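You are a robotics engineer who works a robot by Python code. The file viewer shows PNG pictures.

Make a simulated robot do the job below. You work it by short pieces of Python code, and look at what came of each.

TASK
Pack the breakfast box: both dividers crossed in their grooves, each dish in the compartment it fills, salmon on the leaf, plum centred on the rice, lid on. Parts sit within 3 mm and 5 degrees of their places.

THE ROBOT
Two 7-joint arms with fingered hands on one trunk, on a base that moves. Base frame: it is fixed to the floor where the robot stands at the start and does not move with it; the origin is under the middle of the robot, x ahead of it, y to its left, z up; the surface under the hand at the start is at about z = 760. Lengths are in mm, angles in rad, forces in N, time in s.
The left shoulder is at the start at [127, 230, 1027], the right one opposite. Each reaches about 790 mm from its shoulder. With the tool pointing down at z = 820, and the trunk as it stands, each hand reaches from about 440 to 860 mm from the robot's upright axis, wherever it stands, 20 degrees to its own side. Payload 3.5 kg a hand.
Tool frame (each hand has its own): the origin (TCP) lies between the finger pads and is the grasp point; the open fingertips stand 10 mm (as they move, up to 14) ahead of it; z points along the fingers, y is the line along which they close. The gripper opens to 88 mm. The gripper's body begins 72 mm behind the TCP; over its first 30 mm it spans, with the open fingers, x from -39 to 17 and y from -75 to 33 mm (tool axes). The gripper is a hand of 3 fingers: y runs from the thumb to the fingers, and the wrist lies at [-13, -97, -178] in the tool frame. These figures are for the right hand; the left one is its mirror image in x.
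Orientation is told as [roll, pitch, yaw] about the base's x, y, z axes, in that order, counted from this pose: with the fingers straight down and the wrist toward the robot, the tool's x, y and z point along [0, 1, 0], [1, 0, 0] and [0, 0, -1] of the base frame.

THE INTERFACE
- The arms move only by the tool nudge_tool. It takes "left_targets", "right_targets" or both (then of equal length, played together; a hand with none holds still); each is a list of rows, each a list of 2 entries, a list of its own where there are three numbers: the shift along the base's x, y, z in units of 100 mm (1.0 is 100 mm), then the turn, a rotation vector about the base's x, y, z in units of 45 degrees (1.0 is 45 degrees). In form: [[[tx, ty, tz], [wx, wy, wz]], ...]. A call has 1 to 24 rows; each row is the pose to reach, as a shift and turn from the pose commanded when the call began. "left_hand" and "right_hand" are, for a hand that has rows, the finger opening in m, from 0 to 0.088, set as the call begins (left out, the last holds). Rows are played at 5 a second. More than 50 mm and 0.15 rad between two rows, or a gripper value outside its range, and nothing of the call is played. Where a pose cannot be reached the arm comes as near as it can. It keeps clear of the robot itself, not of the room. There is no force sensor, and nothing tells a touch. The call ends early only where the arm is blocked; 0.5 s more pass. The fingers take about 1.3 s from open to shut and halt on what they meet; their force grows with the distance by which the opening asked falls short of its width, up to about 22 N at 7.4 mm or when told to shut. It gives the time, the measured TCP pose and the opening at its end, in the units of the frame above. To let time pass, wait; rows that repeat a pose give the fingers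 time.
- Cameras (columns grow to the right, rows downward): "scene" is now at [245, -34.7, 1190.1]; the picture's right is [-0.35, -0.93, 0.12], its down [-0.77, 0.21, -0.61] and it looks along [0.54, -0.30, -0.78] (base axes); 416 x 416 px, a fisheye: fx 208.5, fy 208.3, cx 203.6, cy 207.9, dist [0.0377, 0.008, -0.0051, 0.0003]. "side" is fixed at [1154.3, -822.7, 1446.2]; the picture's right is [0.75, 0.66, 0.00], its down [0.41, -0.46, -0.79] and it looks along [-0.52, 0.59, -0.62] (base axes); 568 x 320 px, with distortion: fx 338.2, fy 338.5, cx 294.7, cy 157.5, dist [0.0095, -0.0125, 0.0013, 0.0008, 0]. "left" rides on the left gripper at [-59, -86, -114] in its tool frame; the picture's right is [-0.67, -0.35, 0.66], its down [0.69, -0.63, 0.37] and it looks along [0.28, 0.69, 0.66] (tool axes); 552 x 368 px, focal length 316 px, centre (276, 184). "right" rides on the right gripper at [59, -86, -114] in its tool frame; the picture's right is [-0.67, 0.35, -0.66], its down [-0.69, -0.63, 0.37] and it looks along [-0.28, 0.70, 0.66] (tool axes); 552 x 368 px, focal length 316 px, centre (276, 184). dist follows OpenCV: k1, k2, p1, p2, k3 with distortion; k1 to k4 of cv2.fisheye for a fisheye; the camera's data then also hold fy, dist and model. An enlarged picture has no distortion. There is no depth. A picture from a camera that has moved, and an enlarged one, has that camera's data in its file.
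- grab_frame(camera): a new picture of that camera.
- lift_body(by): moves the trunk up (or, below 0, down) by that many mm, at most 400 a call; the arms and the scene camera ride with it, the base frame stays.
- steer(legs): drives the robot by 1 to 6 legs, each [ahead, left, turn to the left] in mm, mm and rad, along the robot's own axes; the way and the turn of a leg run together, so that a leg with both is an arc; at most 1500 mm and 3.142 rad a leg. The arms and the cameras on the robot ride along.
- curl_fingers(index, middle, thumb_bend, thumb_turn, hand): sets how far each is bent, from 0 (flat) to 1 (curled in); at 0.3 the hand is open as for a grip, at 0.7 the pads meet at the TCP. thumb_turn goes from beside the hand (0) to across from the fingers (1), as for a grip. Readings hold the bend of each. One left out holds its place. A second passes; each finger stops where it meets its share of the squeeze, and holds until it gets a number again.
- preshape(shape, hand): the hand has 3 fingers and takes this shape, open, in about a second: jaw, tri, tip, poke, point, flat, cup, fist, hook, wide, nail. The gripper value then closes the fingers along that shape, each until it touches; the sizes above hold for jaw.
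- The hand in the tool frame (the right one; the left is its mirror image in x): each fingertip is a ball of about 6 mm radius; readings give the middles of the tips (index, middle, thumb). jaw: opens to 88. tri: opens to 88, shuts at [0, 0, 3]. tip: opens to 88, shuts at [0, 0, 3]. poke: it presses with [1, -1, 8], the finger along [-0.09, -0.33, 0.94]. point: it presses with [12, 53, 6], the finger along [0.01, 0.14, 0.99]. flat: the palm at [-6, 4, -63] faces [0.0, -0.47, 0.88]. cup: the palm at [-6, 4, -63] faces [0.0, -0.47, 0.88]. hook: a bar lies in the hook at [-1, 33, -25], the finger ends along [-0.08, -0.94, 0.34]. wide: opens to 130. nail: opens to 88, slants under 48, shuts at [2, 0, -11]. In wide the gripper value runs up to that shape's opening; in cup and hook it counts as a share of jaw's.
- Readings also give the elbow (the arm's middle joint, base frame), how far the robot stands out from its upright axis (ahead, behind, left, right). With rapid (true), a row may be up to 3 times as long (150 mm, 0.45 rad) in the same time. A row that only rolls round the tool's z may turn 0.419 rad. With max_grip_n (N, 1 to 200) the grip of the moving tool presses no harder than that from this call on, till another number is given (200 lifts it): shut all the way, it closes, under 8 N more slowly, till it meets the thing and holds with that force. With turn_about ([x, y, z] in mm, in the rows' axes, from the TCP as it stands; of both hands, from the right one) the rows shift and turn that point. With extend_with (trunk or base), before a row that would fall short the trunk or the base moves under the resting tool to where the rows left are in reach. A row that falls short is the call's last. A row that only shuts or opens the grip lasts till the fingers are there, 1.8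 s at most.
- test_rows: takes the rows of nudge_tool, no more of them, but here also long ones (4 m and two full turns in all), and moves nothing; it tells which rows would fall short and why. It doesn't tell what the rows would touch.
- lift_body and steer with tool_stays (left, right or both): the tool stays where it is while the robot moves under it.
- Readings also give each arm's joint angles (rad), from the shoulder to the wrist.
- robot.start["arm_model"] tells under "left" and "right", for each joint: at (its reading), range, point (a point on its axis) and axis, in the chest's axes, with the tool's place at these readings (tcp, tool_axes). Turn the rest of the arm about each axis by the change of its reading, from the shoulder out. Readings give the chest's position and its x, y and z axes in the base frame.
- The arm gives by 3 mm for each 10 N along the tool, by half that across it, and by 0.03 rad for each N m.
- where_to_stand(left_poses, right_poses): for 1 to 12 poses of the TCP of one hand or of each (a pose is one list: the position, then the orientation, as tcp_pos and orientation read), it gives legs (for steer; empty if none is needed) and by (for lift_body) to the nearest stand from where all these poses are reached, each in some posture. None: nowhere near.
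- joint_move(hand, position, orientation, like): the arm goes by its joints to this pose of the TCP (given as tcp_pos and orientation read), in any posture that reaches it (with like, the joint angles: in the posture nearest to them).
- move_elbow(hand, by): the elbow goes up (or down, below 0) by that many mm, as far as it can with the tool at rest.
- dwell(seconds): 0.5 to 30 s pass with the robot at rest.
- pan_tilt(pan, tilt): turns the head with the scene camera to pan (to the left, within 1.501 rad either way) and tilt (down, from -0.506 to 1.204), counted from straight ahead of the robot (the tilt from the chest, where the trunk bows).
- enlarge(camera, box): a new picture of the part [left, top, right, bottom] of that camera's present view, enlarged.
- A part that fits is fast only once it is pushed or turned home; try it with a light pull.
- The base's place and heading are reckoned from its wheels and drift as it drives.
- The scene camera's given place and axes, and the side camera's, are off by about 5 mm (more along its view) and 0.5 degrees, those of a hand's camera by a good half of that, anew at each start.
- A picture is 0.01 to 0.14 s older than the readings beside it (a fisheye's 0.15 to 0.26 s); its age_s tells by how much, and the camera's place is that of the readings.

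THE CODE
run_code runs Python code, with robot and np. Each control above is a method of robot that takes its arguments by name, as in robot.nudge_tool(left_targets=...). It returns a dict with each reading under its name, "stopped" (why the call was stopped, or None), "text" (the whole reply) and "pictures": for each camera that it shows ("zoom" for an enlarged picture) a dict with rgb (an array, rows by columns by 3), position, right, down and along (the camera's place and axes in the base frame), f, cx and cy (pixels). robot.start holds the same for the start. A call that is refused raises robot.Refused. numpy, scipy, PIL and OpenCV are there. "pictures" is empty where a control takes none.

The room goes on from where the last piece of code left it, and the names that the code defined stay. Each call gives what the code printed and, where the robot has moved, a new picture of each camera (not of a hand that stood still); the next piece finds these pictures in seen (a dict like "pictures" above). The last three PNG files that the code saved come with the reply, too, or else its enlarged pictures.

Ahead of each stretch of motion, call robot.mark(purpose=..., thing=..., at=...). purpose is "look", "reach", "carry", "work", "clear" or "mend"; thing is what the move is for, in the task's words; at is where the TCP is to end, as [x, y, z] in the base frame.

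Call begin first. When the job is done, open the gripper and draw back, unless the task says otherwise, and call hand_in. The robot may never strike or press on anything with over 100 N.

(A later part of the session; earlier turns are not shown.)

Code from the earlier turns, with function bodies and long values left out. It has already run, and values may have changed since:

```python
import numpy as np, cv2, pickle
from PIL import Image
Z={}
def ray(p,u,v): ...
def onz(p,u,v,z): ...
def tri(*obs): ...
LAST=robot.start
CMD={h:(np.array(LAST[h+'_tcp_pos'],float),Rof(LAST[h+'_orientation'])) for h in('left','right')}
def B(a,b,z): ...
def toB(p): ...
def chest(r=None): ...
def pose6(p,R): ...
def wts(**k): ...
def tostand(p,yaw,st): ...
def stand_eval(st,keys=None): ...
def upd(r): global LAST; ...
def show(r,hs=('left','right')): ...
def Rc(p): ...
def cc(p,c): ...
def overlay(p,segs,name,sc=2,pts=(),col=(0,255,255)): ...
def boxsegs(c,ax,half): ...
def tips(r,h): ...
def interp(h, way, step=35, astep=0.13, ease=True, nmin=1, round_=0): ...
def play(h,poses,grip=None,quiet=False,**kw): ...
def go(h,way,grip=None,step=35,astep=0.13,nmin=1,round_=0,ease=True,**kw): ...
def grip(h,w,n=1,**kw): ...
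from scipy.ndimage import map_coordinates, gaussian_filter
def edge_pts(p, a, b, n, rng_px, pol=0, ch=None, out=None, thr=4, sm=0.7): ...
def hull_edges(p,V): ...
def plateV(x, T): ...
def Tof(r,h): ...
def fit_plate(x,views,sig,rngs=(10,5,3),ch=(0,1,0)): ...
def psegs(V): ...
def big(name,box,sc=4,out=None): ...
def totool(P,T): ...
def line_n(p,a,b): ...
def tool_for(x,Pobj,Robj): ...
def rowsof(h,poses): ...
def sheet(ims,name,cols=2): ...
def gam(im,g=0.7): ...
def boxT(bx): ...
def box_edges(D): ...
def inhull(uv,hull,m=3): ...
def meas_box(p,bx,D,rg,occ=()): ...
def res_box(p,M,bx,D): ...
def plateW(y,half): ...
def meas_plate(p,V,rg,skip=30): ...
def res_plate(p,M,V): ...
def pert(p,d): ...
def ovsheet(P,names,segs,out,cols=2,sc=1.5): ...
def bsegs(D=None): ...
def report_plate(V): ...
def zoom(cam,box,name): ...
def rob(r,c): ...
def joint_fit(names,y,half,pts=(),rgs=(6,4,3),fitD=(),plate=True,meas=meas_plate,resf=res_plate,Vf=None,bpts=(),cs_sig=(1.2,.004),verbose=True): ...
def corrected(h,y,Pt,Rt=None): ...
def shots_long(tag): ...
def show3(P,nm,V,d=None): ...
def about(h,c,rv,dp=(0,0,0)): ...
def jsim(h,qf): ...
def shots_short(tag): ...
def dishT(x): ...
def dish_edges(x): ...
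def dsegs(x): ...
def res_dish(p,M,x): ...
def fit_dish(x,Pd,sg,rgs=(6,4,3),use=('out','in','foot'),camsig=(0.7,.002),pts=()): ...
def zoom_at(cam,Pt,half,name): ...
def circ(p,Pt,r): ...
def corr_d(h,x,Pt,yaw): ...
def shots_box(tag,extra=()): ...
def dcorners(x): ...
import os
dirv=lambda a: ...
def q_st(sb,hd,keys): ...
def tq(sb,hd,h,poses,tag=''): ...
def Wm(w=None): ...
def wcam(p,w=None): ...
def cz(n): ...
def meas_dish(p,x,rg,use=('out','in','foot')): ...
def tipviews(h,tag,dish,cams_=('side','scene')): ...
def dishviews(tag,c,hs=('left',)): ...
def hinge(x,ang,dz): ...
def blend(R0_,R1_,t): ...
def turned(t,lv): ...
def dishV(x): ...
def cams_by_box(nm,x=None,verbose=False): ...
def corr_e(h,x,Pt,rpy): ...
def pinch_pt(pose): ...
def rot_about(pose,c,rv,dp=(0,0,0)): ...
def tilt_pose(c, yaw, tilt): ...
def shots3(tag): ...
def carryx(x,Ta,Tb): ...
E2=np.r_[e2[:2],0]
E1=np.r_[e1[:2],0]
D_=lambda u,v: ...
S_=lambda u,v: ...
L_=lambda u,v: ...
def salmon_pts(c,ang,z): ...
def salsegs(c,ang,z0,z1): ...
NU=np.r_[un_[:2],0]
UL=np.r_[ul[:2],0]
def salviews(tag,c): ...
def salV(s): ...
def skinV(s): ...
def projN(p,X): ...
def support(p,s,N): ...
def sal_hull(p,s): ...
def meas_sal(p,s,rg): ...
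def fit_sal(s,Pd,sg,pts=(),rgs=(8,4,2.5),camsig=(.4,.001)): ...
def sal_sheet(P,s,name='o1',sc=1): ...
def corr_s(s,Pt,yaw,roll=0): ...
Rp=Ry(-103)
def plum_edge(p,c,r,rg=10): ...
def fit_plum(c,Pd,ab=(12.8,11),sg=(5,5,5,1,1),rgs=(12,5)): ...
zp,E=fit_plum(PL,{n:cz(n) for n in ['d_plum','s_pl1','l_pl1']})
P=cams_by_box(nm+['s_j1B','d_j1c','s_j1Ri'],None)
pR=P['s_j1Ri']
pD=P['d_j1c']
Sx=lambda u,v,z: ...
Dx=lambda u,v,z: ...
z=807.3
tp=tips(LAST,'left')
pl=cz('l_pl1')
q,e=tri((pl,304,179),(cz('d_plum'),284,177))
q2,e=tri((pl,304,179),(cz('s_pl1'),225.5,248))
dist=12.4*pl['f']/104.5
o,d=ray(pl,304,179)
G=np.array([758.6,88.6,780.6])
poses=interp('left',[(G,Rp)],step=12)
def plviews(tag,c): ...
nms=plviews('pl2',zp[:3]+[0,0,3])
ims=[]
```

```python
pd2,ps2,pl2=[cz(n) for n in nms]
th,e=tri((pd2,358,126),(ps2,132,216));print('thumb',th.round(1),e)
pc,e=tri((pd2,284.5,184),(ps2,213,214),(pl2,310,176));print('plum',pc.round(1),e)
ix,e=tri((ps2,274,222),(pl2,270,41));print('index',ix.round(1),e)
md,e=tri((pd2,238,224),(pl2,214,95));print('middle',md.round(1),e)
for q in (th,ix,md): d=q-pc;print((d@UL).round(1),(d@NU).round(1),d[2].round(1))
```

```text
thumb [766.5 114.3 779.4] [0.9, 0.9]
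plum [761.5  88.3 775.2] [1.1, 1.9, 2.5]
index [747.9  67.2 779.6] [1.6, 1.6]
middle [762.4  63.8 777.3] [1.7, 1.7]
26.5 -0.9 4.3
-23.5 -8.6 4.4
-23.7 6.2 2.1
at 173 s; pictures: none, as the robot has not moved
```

```python
p,R=CMD['left'];w=(p+NU*0.8-UL*1.0+[0,0,-3.3],R)
r=play('left',[w])
r=play('left',[w],0.0,max_grip_n=2.5)
nms=plviews('pl3',zp[:3]+[0,0,3])
sheet([gam(Z[n]['rgb'],.75) for n in nms],'o3');print(tips(LAST,'left').round(1))
```

```text
t 173.0 stopped None
left [759.7, 90.6, 780.7] [0.06, -0.17, -103.08] open 38.1 q [1.11, 1.24, -0.69, 1.55, 2.34, -1.47, -0.57] tips [[-5.0, 25.3, 3.2], [9.7, 25.0, 2.8], [0.2, -24.9, 2.3]]
chest [194.1, 31.3, 1009.5] base [131.7, 58.8, -0.395]
t 174.3 stopped None
left [760.4, 90.8, 780.2] [0.06, -0.06, -103.08] open 19.6 q [1.11, 1.24, -0.69, 1.55, 2.34, -1.47, -0.57] tips [[-5.3, 14.6, 3.1], [9.2, 14.6, 4.9], [0.4, -18.0, 3.3]]
chest [194.3, 31.3, 1009.4] base [131.7, 58.8, -0.395]
[[751.9  77.8 777.1]
 [766.1  74.5 775.3]
 [764.9 108.2 776.9]]
at 174 s; pictures: scene, left, side, o3.png
```

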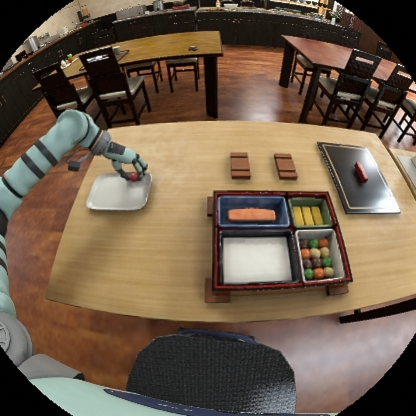

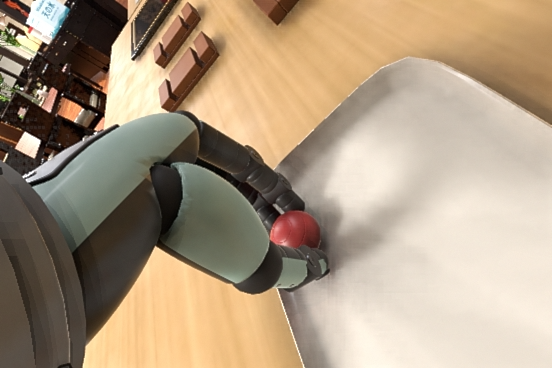

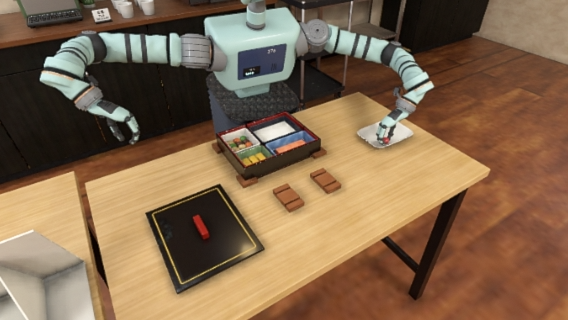

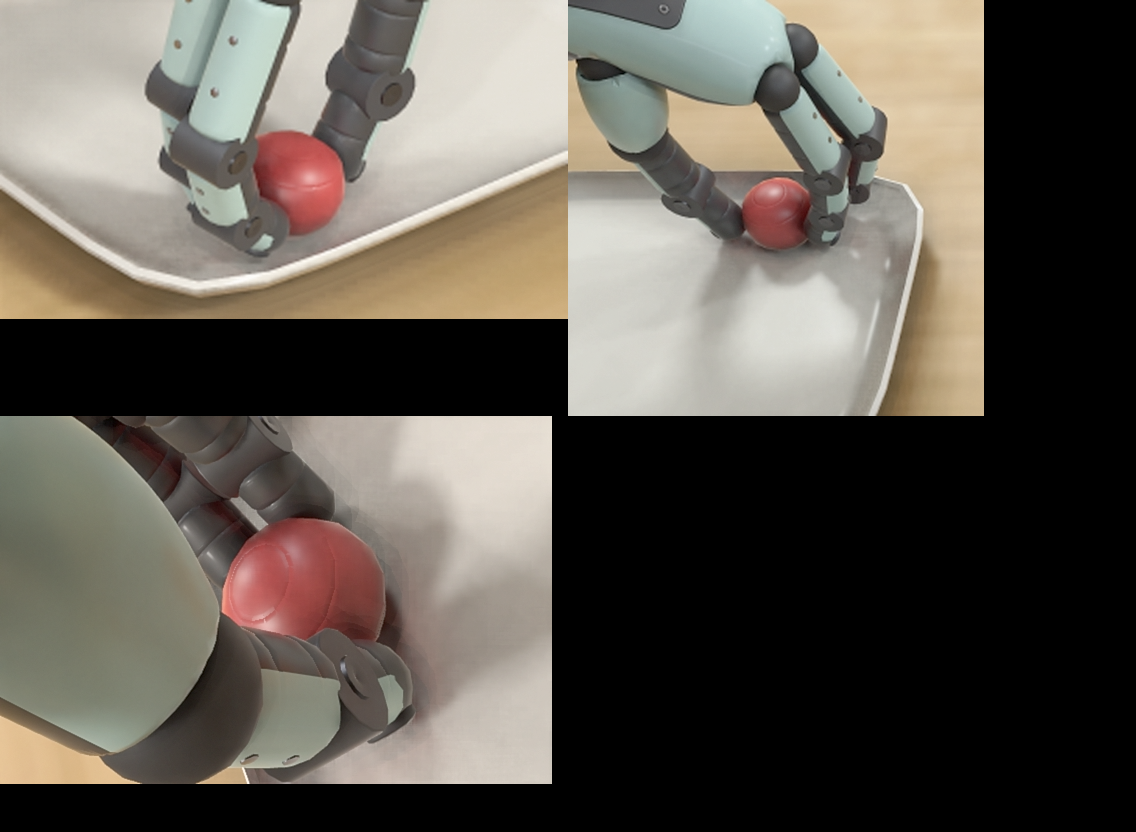

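```python
RC=B(-40.4,50.1,789.5)
off=np.array([1.1,-2.5,-4.8])
tgp=RC+[0,0,24]-off
robot.mark(purpose='carry',thing='plum',at=(RC+[0,0,15]).tolist())
p,R=CMD['left']
r=play('left',[(p+[0,0,z],R) for z in (4,14,30)])
if 15<r['left_opening']<26:
    poses=interp('left',[(p+[-25,-20,68],R),(tgp+[35,28,42],R),(tgp+[0,0,25],R),(tgp,R)],step=32,round_=30)
    print([toB(q[0]).round(0).tolist() for q in poses])
    r=play('left',poses+[poses[-1]]*2)
    c=np.array(r['left_tcp_pos'])+off
    nm=shots3('k1');nms=plviews('pl4',c)
    sheet([gam(Z[n]['rgb'],.75) for n in nms],'o3')
```

```text
t 175.4 stopped None
left [758.6, 90.2, 808.9] [0.06, -0.06, -103.08] open 18.6 q [1.16, 1.27, -0.68, 1.56, 2.39, -1.51, -0.52] tips [[-5.3, 14.6, 3.1], [8.7, 14.7, 3.2], [0.4, -18.0, 3.3]]
chest [194.2, 31.3, 1009.4] base [131.7, 58.8, -0.395]
[[176.0, 342.0, 820.0], [163.0, 324.0, 839.0], [146.0, 302.0, 847.0], [128.0, 278.0, 848.0], [110.0, 255.0, 850.0], [92.0, 231.0, 851.0], [75.0, 208.0, 853.0], [57.0, 185.0, 854.0], [39.0, 161.0, 856.0], [21.0, 138.0, 857.0], [3.0, 114.0, 859.0], [-14.0, 91.0, 857.0], [-31.0, 68.0, 849.0], [-42.0, 52.0, 829.0], [-42.0, 52.0, 818.0]]
t 178.9 stopped None
left [463.2, -136.9, 821.5] [0.06, -0.06, -103.08] open 18.3 q [1.55, 0.72, -1.08, 2.23, 1.59, -1.36, 0.81] tips [[-4.5, 13.2, 2.8], [8.7, 14.7, 3.2], [0.2, -17.2, 3.4]]
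chest [193.3, 30.9, 1011.1] base [131.7, 58.8, -0.395]
at 179 s; pictures: scene, left, side, o3.png
```

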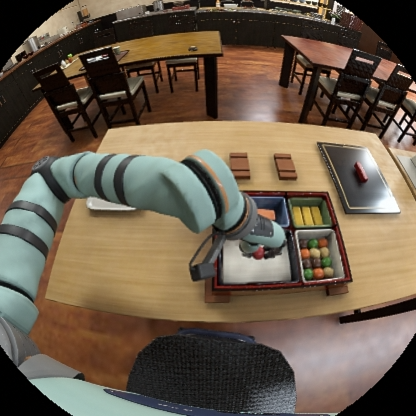

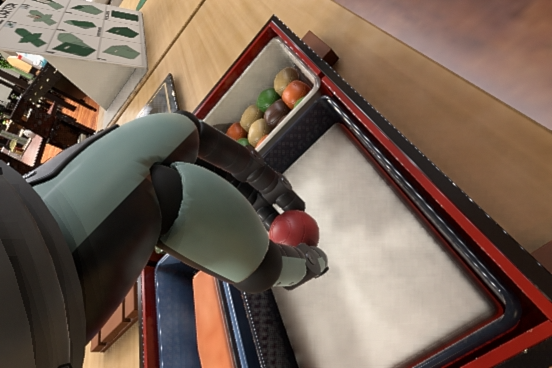

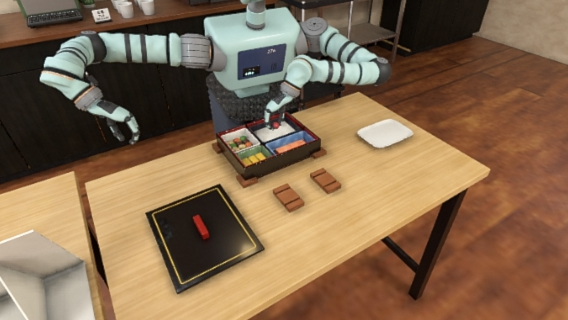

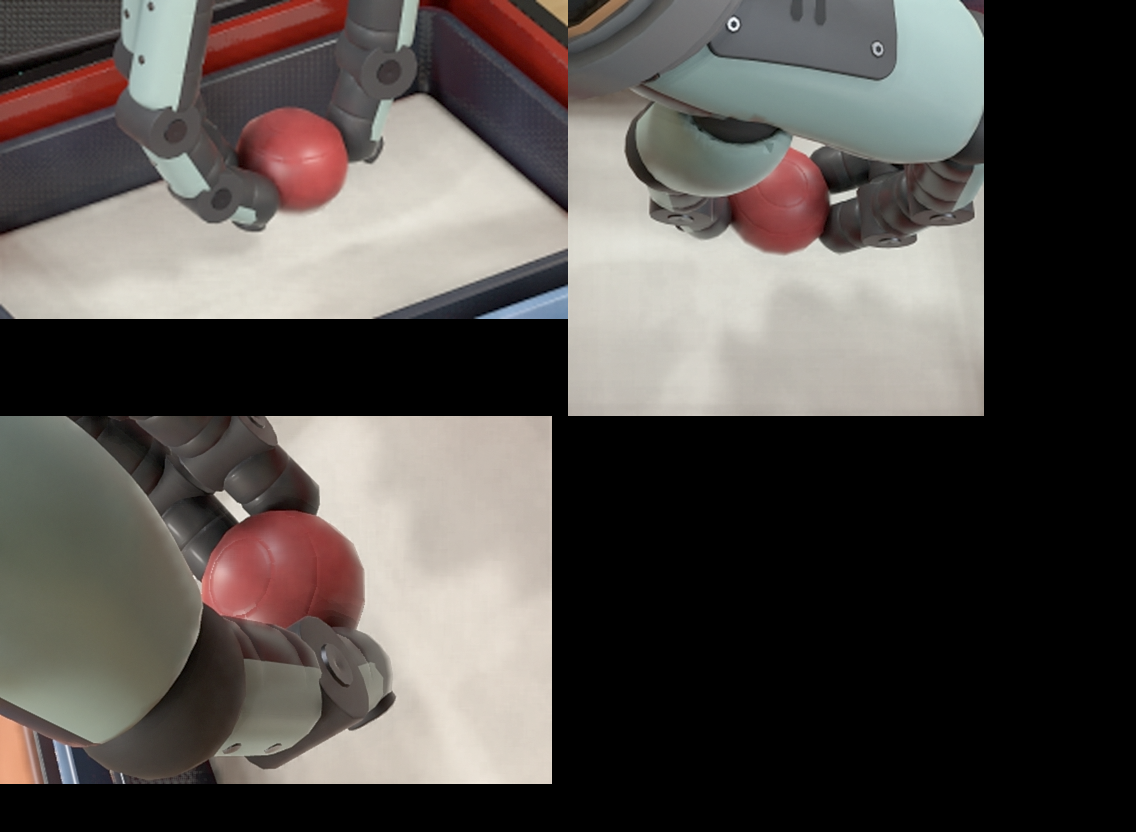

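```python
zoom_at('left',c,46,'l_pl4z');zoom('scene',[205,215,305,300],'s_k1Ri');zoom('side',[250,105,322,153],'d_k1c')
P=cams_by_box(nm+nms+['l_pl4z','s_k1Ri','d_k1c'],None)
def hp(n,box,sc):
    im=Z[n]['rgb'][box[1]:box[3],box[0]:box[2]].astype(float);g=im[...,0]+im[...,1];h=g-gaussian_filter(g,3)
    o=np.clip(gam(im.astype(np.uint8),.75)+h[...,None]*3,0,255).astype(np.uint8);return np.array(Image.fromarray(o).resize((o.shape[1]*sc,o.shape[0]*sc),Image.BICUBIC))
Image.fromarray(np.hstack([hp('l_pl4z',(90,0,458,368),2),hp('l_pl3',(215,85,399,269),4)])).save('o1.png')
Image.fromarray(np.hstack([hp('d_pl4',(215,85,375,245),4),hp('s_pl4',(130,120,290,280),4)])).save('o2.png')
Image.fromarray(np.hstack([hp('d_plum',(205,95,365,255),4),hp('l_pl1',(144,20,464,340),2)])).save('o3.png')
```

```text
at 179 s; pictures: o1.png, o2.png, o3.png
```

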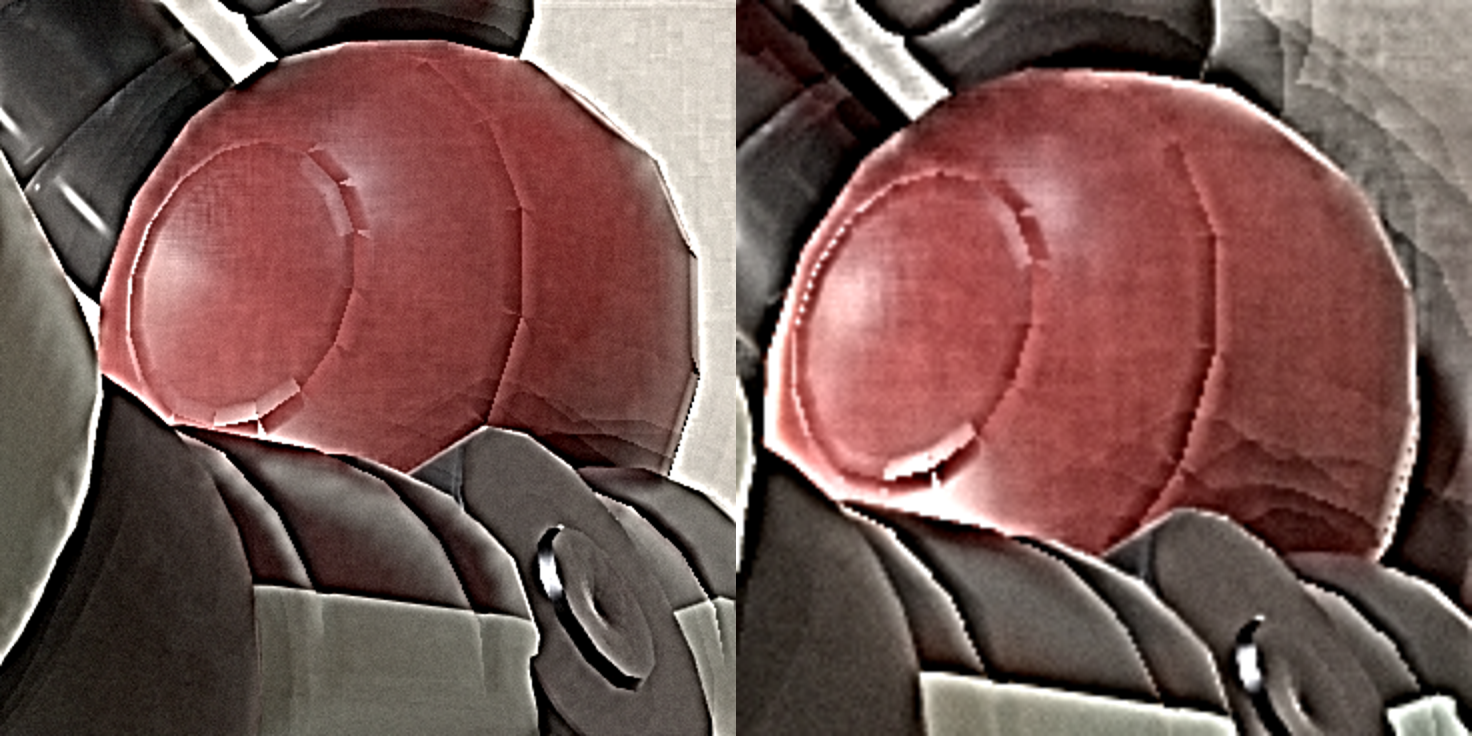

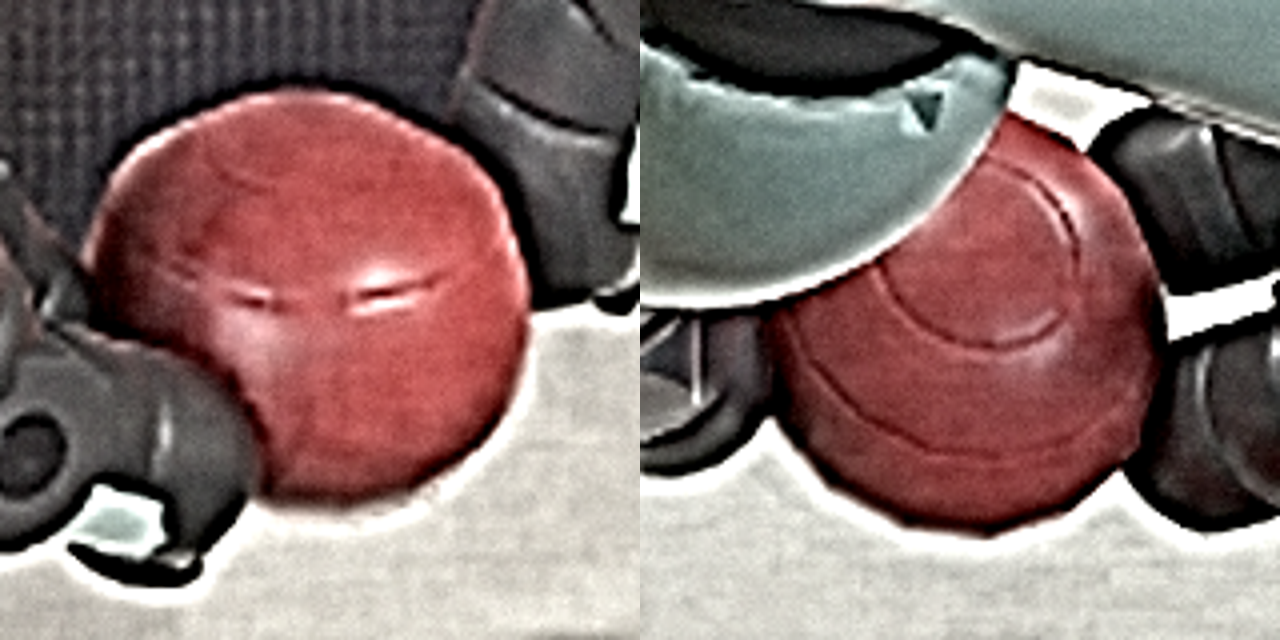

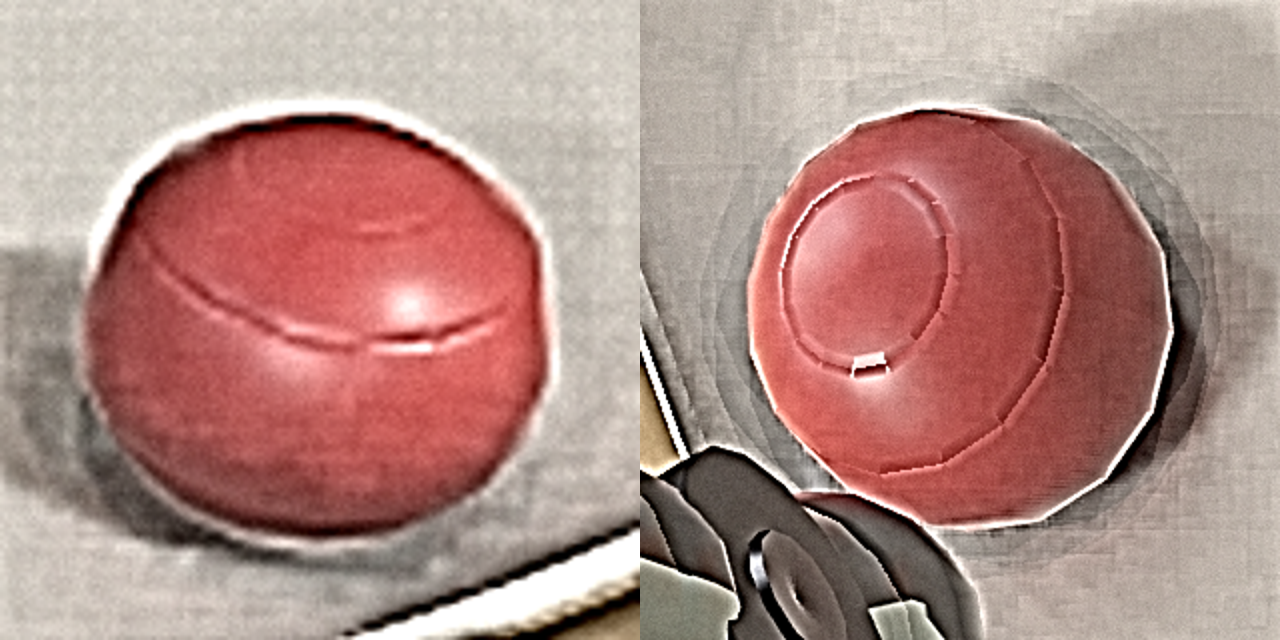

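```python
pc,e=tri((P['d_pl4'],291.5,159),(P['s_pl4'],211,200));print(toB(pc).round(1),e)
pc2,e=tri((P['d_pl4'],291.5,159),(P['s_pl4'],211,200),(P['l_pl4z'],289,168));print(toB(pc2).round(1),e)
print(toB(c).round(1))
```

```text
[-38.2  51.7 819.6] [0.3, 0.3]
[-38.3  51.8 819.4] [0.2, 0.4, 0.3]
[-39.5  51.9 816.7]
at 179 s; pictures: none, as the robot has not moved
```

```python
p,R=CMD['left'];t0=np.array(LAST['left_tcp_pos'])
w=(p+B(-40.4,50.1,800.8)-pc2,R)
poses=interp('left',[w],step=8)
r=play('left',poses+[w])
c=pc2+np.array(r['left_tcp_pos'])-t0;print(toB(c))
nm=shots3('k2');nms=plviews('pl5',c);zoom('scene',[205,215,305,300],'s_k2Ri');zoom('side',[250,105,322,153],'d_k2c')
P=cams_by_box(nm+nms+['s_k2Ri','d_k2c'],None)
ims=[]
for n in nms:
    p_=dict(P[n]);p_['rgb']=gam(p_['rgb'],.75);overlay(p_,circ(p_,c,12.6),'tmp',sc=1);ims.append(np.array(Image.open('tmp.png')))
os.remove('tmp.png');sheet(ims,'o3')
```

```text
t 180.1 stopped None
left [460.5, -138.7, 802.6] [0.06, -0.06, -103.08] open 18.2 q [1.51, 0.7, -1.11, 2.22, 1.52, -1.35, 0.8] tips [[-4.5, 13.2, 2.8], [8.7, 14.7, 3.2], [0.2, -17.2, 3.4]]
chest [193.2, 30.8, 1011.1] base [131.7, 58.8, -0.395]
[-40.42  49.38 800.48]
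at 180 s; pictures: scene, left, side, o3.png
```

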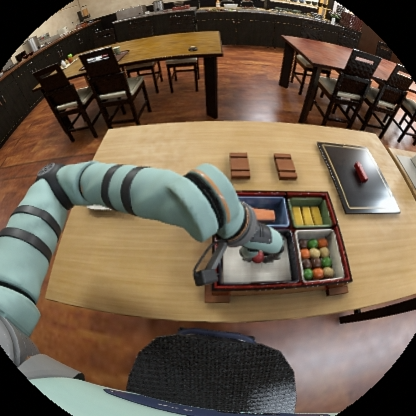

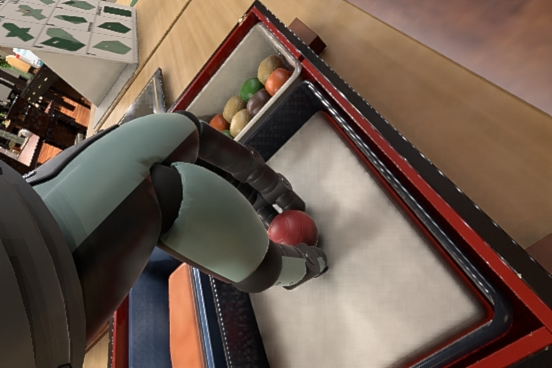

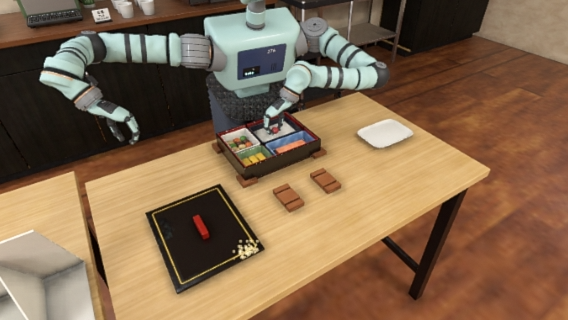

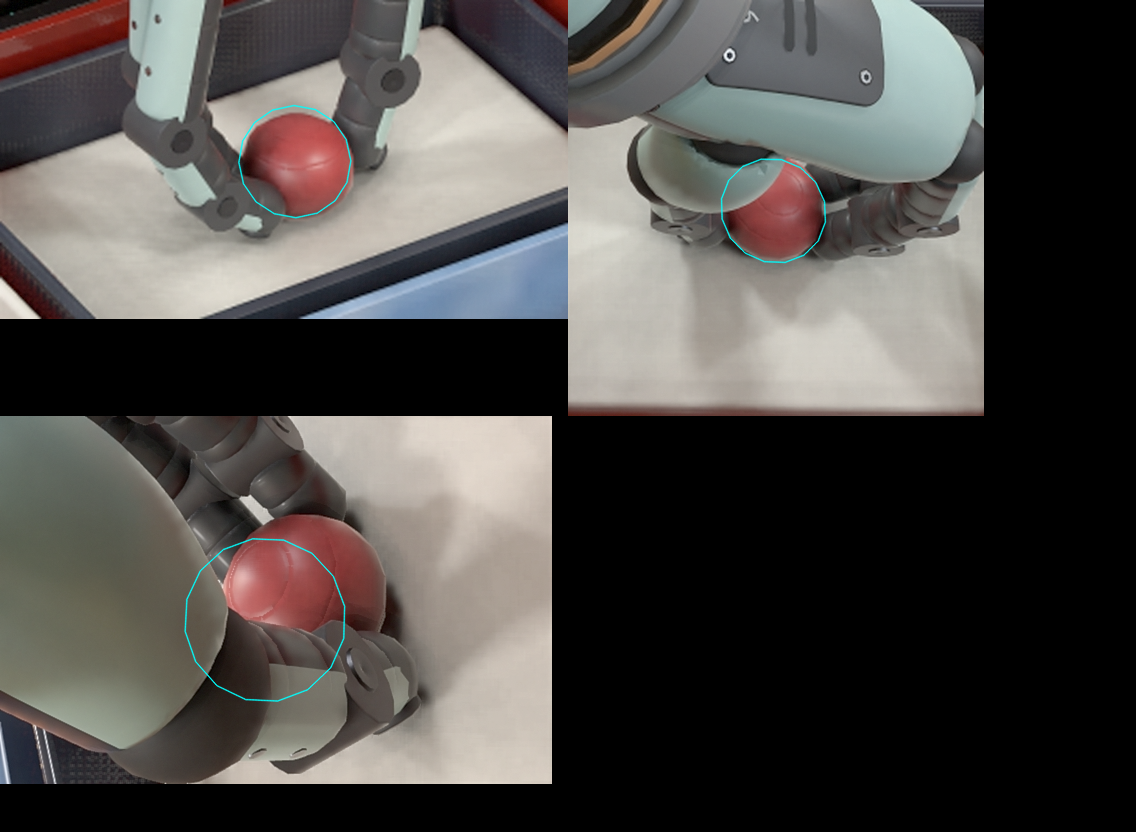

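```python
pc,e=tri((P['d_pl5'],297,164),(P['s_pl5'],208,209));print(toB(pc).round(1),e)
pc_,e=tri((cz('d_pl5'),297,164),(cz('s_pl5'),208,209),(cz('l_pl5'),305,177));print(toB(pc_).round(1),e)
pc_,e=tri((cz('d_pl4'),291.5,159),(cz('s_pl4'),211,200),(cz('l_pl4z'),289,168));print(toB(pc_).round(1),e)
Image.fromarray(np.hstack([hp('d_pl5',(205,85,405,255),4),hp('l_pl5',(250,90,450,260),4)])).save('o2.png')
```

```text
[-39.8  49.  800.3] [0.5, 0.5]
[-41.9  50.1 798.7] [0.8, 2.0, 2.4]
[-40.   52.6 818.5] [0.5, 1.7, 2.0]
at 180 s; pictures: o2.png
```

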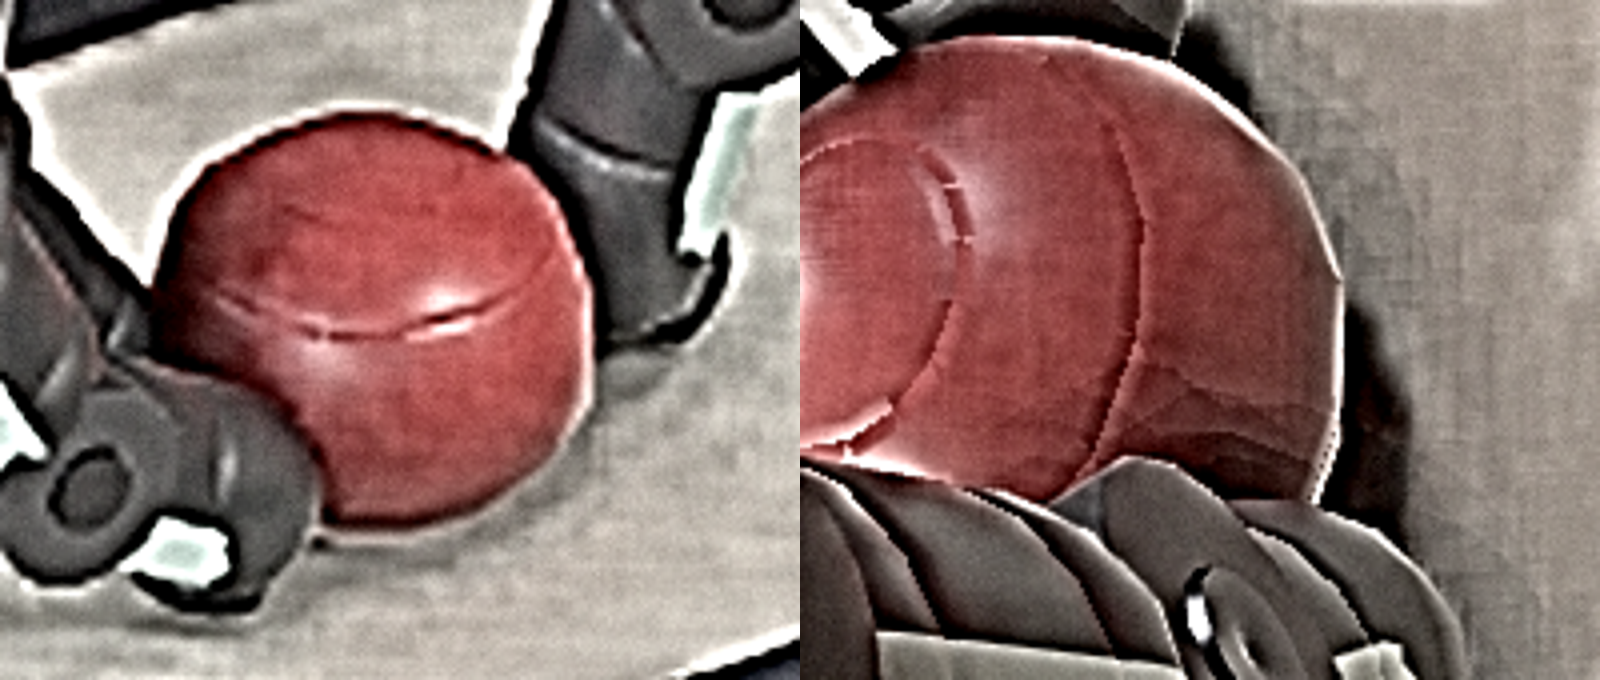

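```python
p,R=CMD['left']
robot.mark(purpose='clear',thing='plum',at=(p+[0,0,60]).tolist())
r=play('left',[(p,R)],0.040)
nm=shots3('k3');nms=plviews('pl6',c);zoom('scene',[205,215,305,300],'s_k3Ri');zoom('side',[250,105,322,153],'d_k3c')
P=cams_by_box([n for n in nm+nms+['s_k3Ri','d_k3c'] if n[0]!='l'],None)
ims=[]
for n in nms[:2]:
    p_=dict(P[n]);p_['rgb']=gam(p_['rgb'],.75);overlay(p_,circ(p_,B(-40.3,49.9,800.3),12.6),'tmp',sc=1);ims.append(np.array(Image.open('tmp.png')))
os.remove('tmp.png');sheet(ims,'o3')
zq,E=fit_plum(pc,{n:P[n] for n in nms[:2]},ab=(12.7,11.1),sg=(5,5,5,.1,.1))
```

```text
t 181.7 stopped None
left [460.4, -138.8, 802.3] [0.06, -0.06, -103.08] open 40.4 q [1.51, 0.7, -1.11, 2.22, 1.52, -1.35, 0.8] tips [[-5.1, 26.8, 2.9], [9.3, 26.4, 3.3], [0.5, -26.7, 2.6]]
chest [193.3, 30.8, 1011.1] base [131.7, 58.8, -0.395]
{'d_pl6': (29, 0.11), 's_pl6': (12, 0.22)} [ 463.5 -142.1  800.1   12.7   11.1] [-39.6  49.  800.1]
at 182 s; pictures: scene, left, side, o3.png
```

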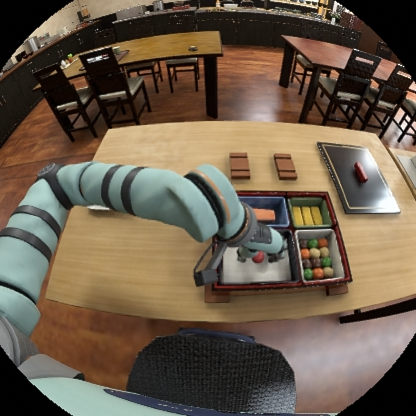

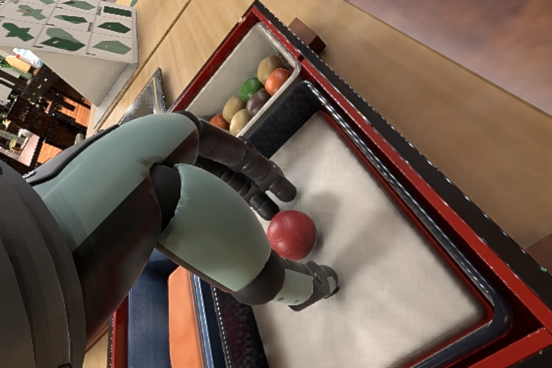

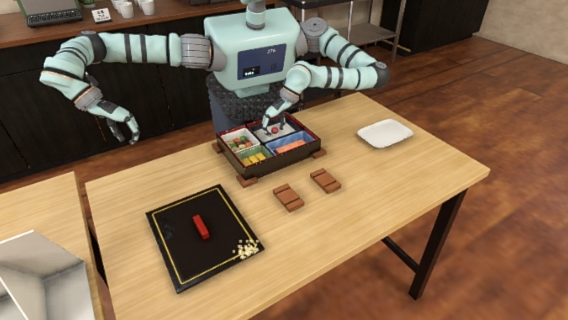

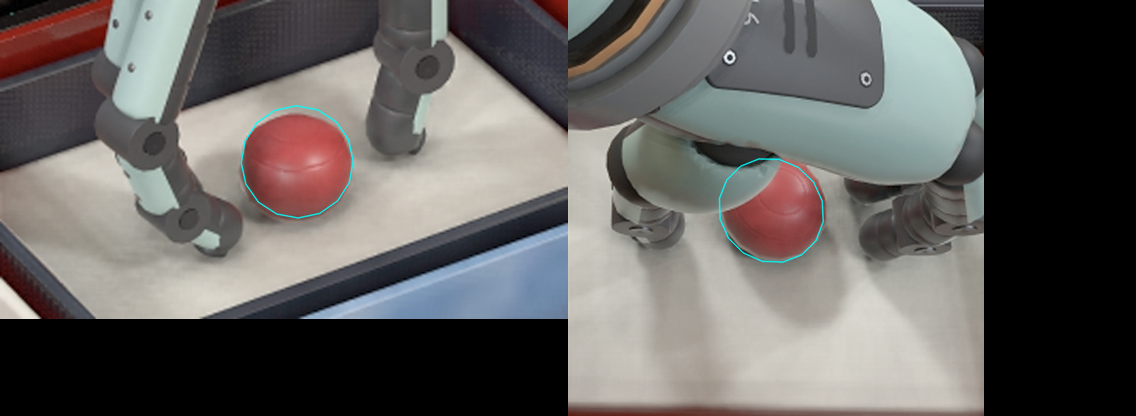

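```python
p,R=CMD['left']
d=B(-40.8,50.5,800)-B(-39.6,49.0,800)
robot.mark(purpose='carry',thing='plum',at=(p+d).tolist())
r=play('left',[(p,R)],0.0,max_grip_n=2.5)
t0=np.array(r['left_tcp_pos'])
r=play('left',[(p+[0,0,3],R),(p+d+[0,0,3],R),(p+d,R),(p+d,R)])
print((np.array(r['left_tcp_pos'])-t0),d)
def plumnow(tag,c):
    nm=shots3(tag);nms=plviews('p'+tag,c);zoom('scene',[205,215,305,300],'s_%sRi'%tag);zoom('side',[250,105,322,153],'d_%sc'%tag)
    P=cams_by_box([n for n in nm+nms+['s_%sRi'%tag,'d_%sc'%tag] if n[0]!='l'],None)
    zq,E=fit_plum(c,{n:P[n] for n in nms[:2]},ab=(12.7,11.1),sg=(5,5,5,.1,.1));ims=[]
    for n in nms[:2]:
        p_=dict(P[n]);p_['rgb']=gam(p_['rgb'],.75);overlay(p_,circ(p_,zq[:3],12.6),'tmp',sc=1);ims.append(np.array(Image.open('tmp.png')))
    os.remove('tmp.png');sheet(ims,'o3');return zq,P
zq2,P=plumnow('k4',zq[:3]+d)
```

```text
t 182.8 stopped None
left [460.3, -138.9, 802.9] [0.06, -0.06, -103.08] open 15.7 q [1.51, 0.7, -1.11, 2.22, 1.52, -1.35, 0.8] tips [[-4.8, 14.3, 4.3], [8.6, 14.0, 4.0], [0.5, -17.8, 3.1]]
chest [193.2, 30.8, 1011.1] base [131.7, 58.8, -0.395]
t 183.9 stopped None
left [459.0, -136.2, 802.2] [0.06, -0.06, -103.08] open 16.0 q [1.51, 0.7, -1.11, 2.23, 1.52, -1.35, 0.8] tips [[-5.3, 12.5, 3.4], [10.6, 13.3, 2.9], [-0.3, -16.7, 3.1]]
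chest [193.1, 31.0, 1011.2] base [131.7, 58.8, -0.395]
[-1.3  2.7 -0.7] [-0.74  1.77  0.  ]
{'d_pk4': (17, 0.04), 's_pk4': (1, 0.0)} [ 463.3 -139.   800.8   12.7   11.1] [-40.6  51.9 800.8]
at 184 s; pictures: scene, left, side, o3.png
```

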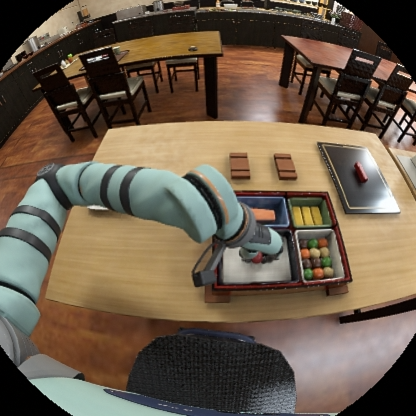

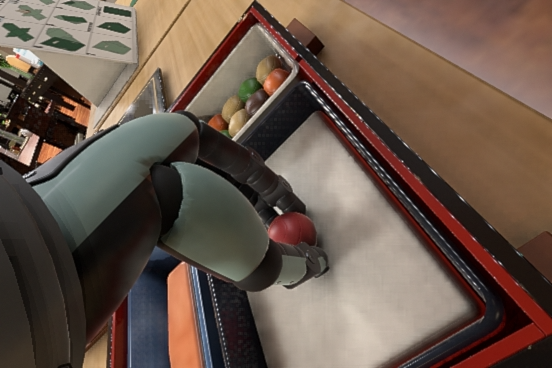

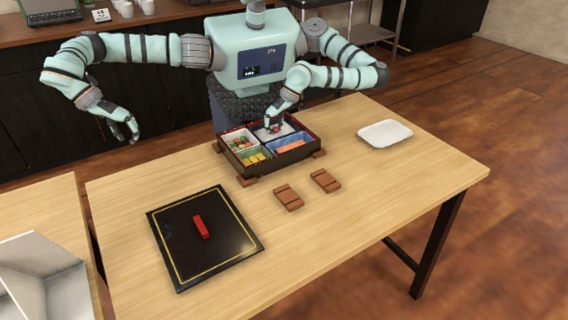

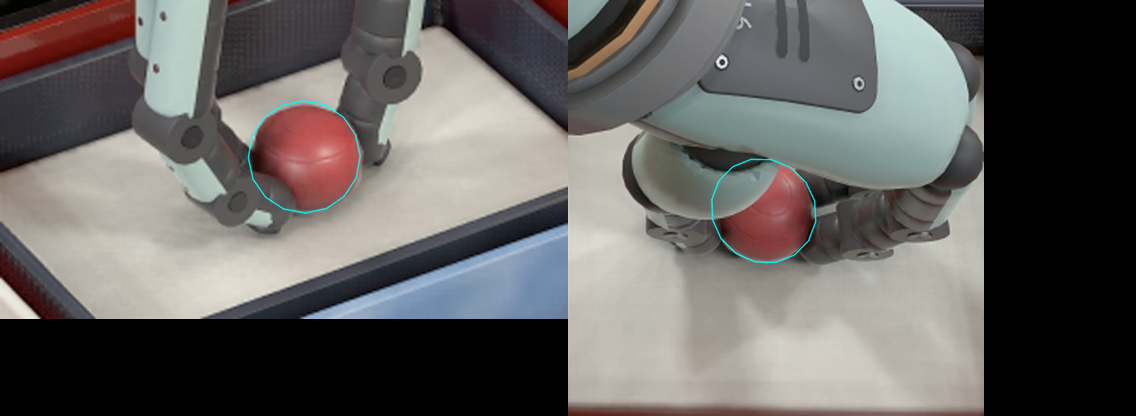

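```python
p,R=CMD['left'];t0=np.array(LAST['left_tcp_pos'])
w=(p-E2*1.3,R)
r=play('left',[w,w]);dd=np.array(r['left_tcp_pos'])-t0;print(dd@E1,dd@E2,dd[2])
if -2.0<dd@E2<-0.5:
    robot.mark(purpose='clear',thing='plum',at=(p+[0,0,60]).tolist())
    r=play('left',[w],0.040)
zq3,P=plumnow('k5',zq2[:3]+dd)
```

```text
t 184.3 stopped None
left [458.4, -136.2, 802.1] [-0.17, 0.11, -103.08] open 15.9 q [1.51, 0.7, -1.11, 2.23, 1.52, -1.35, 0.81] tips [[-4.8, 12.1, 3.1], [10.6, 13.3, 2.9], [-0.3, -16.7, 3.1]]
chest [193.3, 31.0, 1011.1] base [131.7, 58.8, -0.395]
-0.5770447857295486 -0.1643755312154657 -0.10000000000002274
{'d_pk5': (16, 0.06), 's_pk5': (0, 0)} [ 462.6 -139.2  800.6   12.7   11.1] [-41.2  51.6 800.6]
at 184 s; pictures: scene, side, o3.png
```

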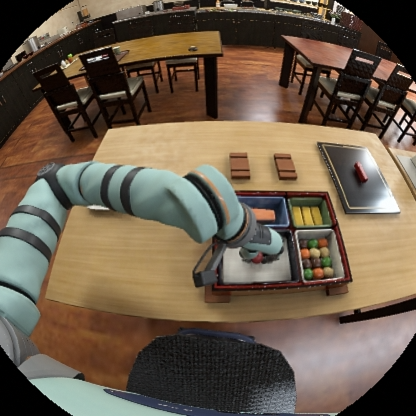

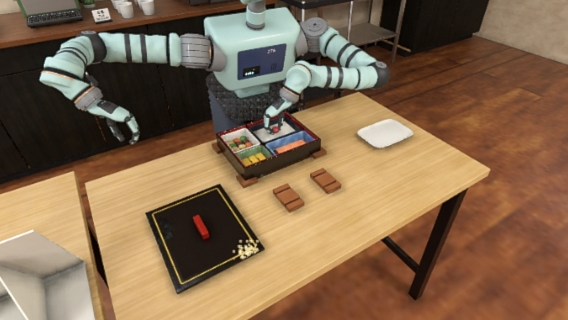

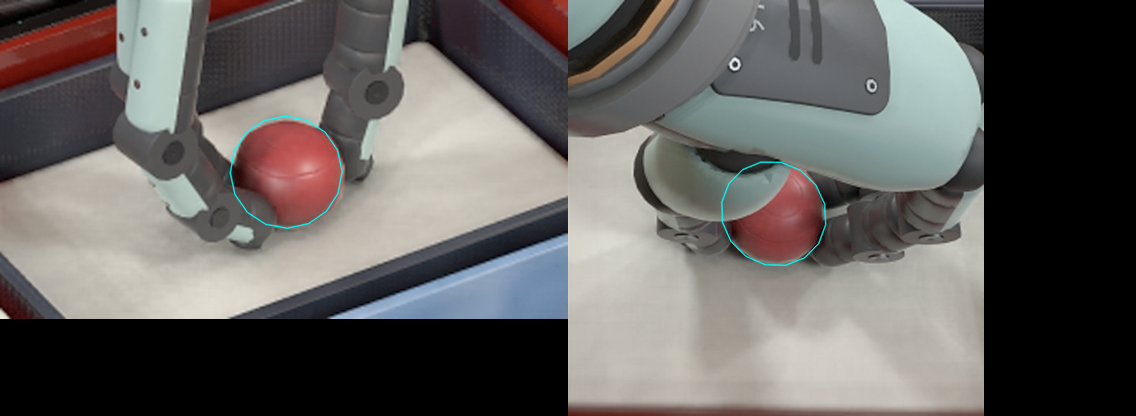

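```python
p,R=CMD['left'];t0=np.array(LAST['left_tcp_pos'])
w=(p-E2*1.0+E1*0.5,R)
r=play('left',[w,w]);dd=np.array(r['left_tcp_pos'])-t0;print(dd@E1,dd@E2,dd[2])
if -2.1<dd@E2<-0.5:
    robot.mark(purpose='clear',thing='plum',at=(p+[0,0,60]).tolist())
    r=play('left',[w],0.040)
zq4,P=plumnow('k6',zq3[:3]+dd)
```

```text
t 184.9 stopped None
left [458.6, -137.7, 803.0] [-0.17, 0.11, -103.08] open 15.9 q [1.51, 0.7, -1.11, 2.22, 1.52, -1.35, 0.81] tips [[-4.8, 12.1, 3.1], [10.6, 13.3, 2.9], [-0.3, -16.7, 3.1]]
chest [193.4, 30.7, 1011.0] base [131.7, 58.8, -0.395]
0.6032870899485346 -1.387820120585318 0.8999999999999773
t 186.5 stopped None
left [458.4, -137.6, 802.6] [-0.17, 0.0, -103.08] open 39.7 q [1.51, 0.7, -1.11, 2.23, 1.52, -1.35, 0.81] tips [[-4.7, 25.9, 2.5], [10.3, 25.5, 3.1], [-0.1, -27.2, 1.8]]
chest [193.3, 30.8, 1011.1] base [131.7, 58.8, -0.395]
{'d_pk6': (28, 0.12), 's_pk6': (12, 0.25)} [ 463.6 -141.3  800.2   12.7   11.1] [-39.7  49.8 800.2]
at 187 s; pictures: scene, left, side, o3.png
```

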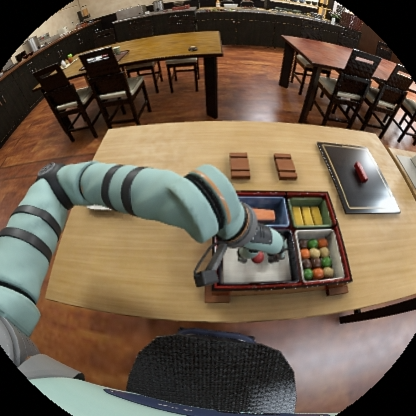

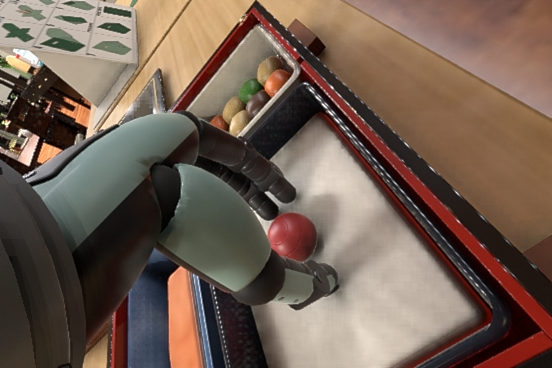

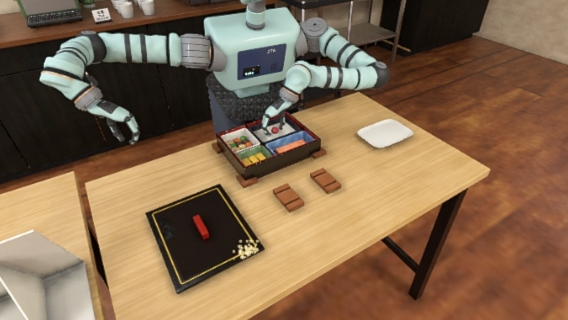

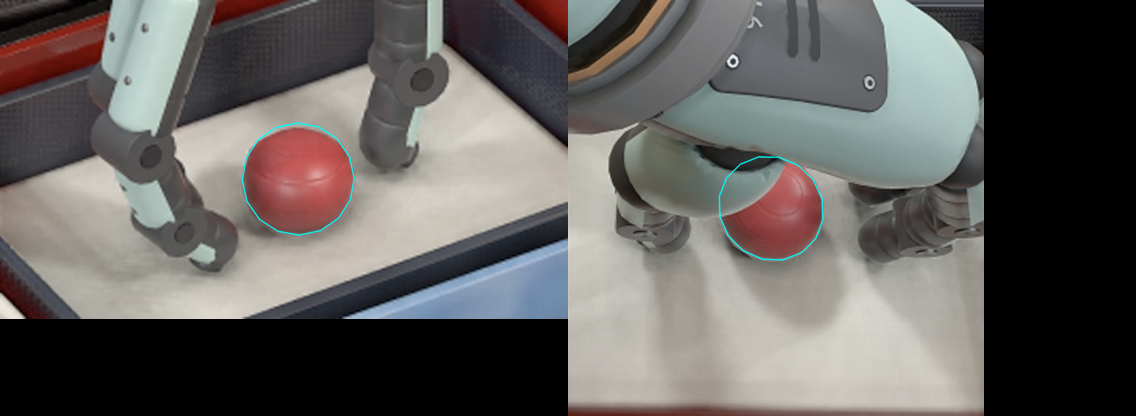

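```python
p_=zoom('left',[0,0,150,100],'l_card');im=p_['rgb'];Image.fromarray(im).resize((im.shape[1]*2,im.shape[0]*2),Image.LANCZOS).save('o1.png')
im=Z['l_k1']['rgb'][:130,:200];Image.fromarray(im).resize((1000,650),Image.LANCZOS).save('o2.png')
Image.fromarray(Z['s_right']['rgb']).resize((832,832),Image.LANCZOS).save('o3.png')
```

```text
at 187 s; pictures: o1.png, o2.png, o3.png
```

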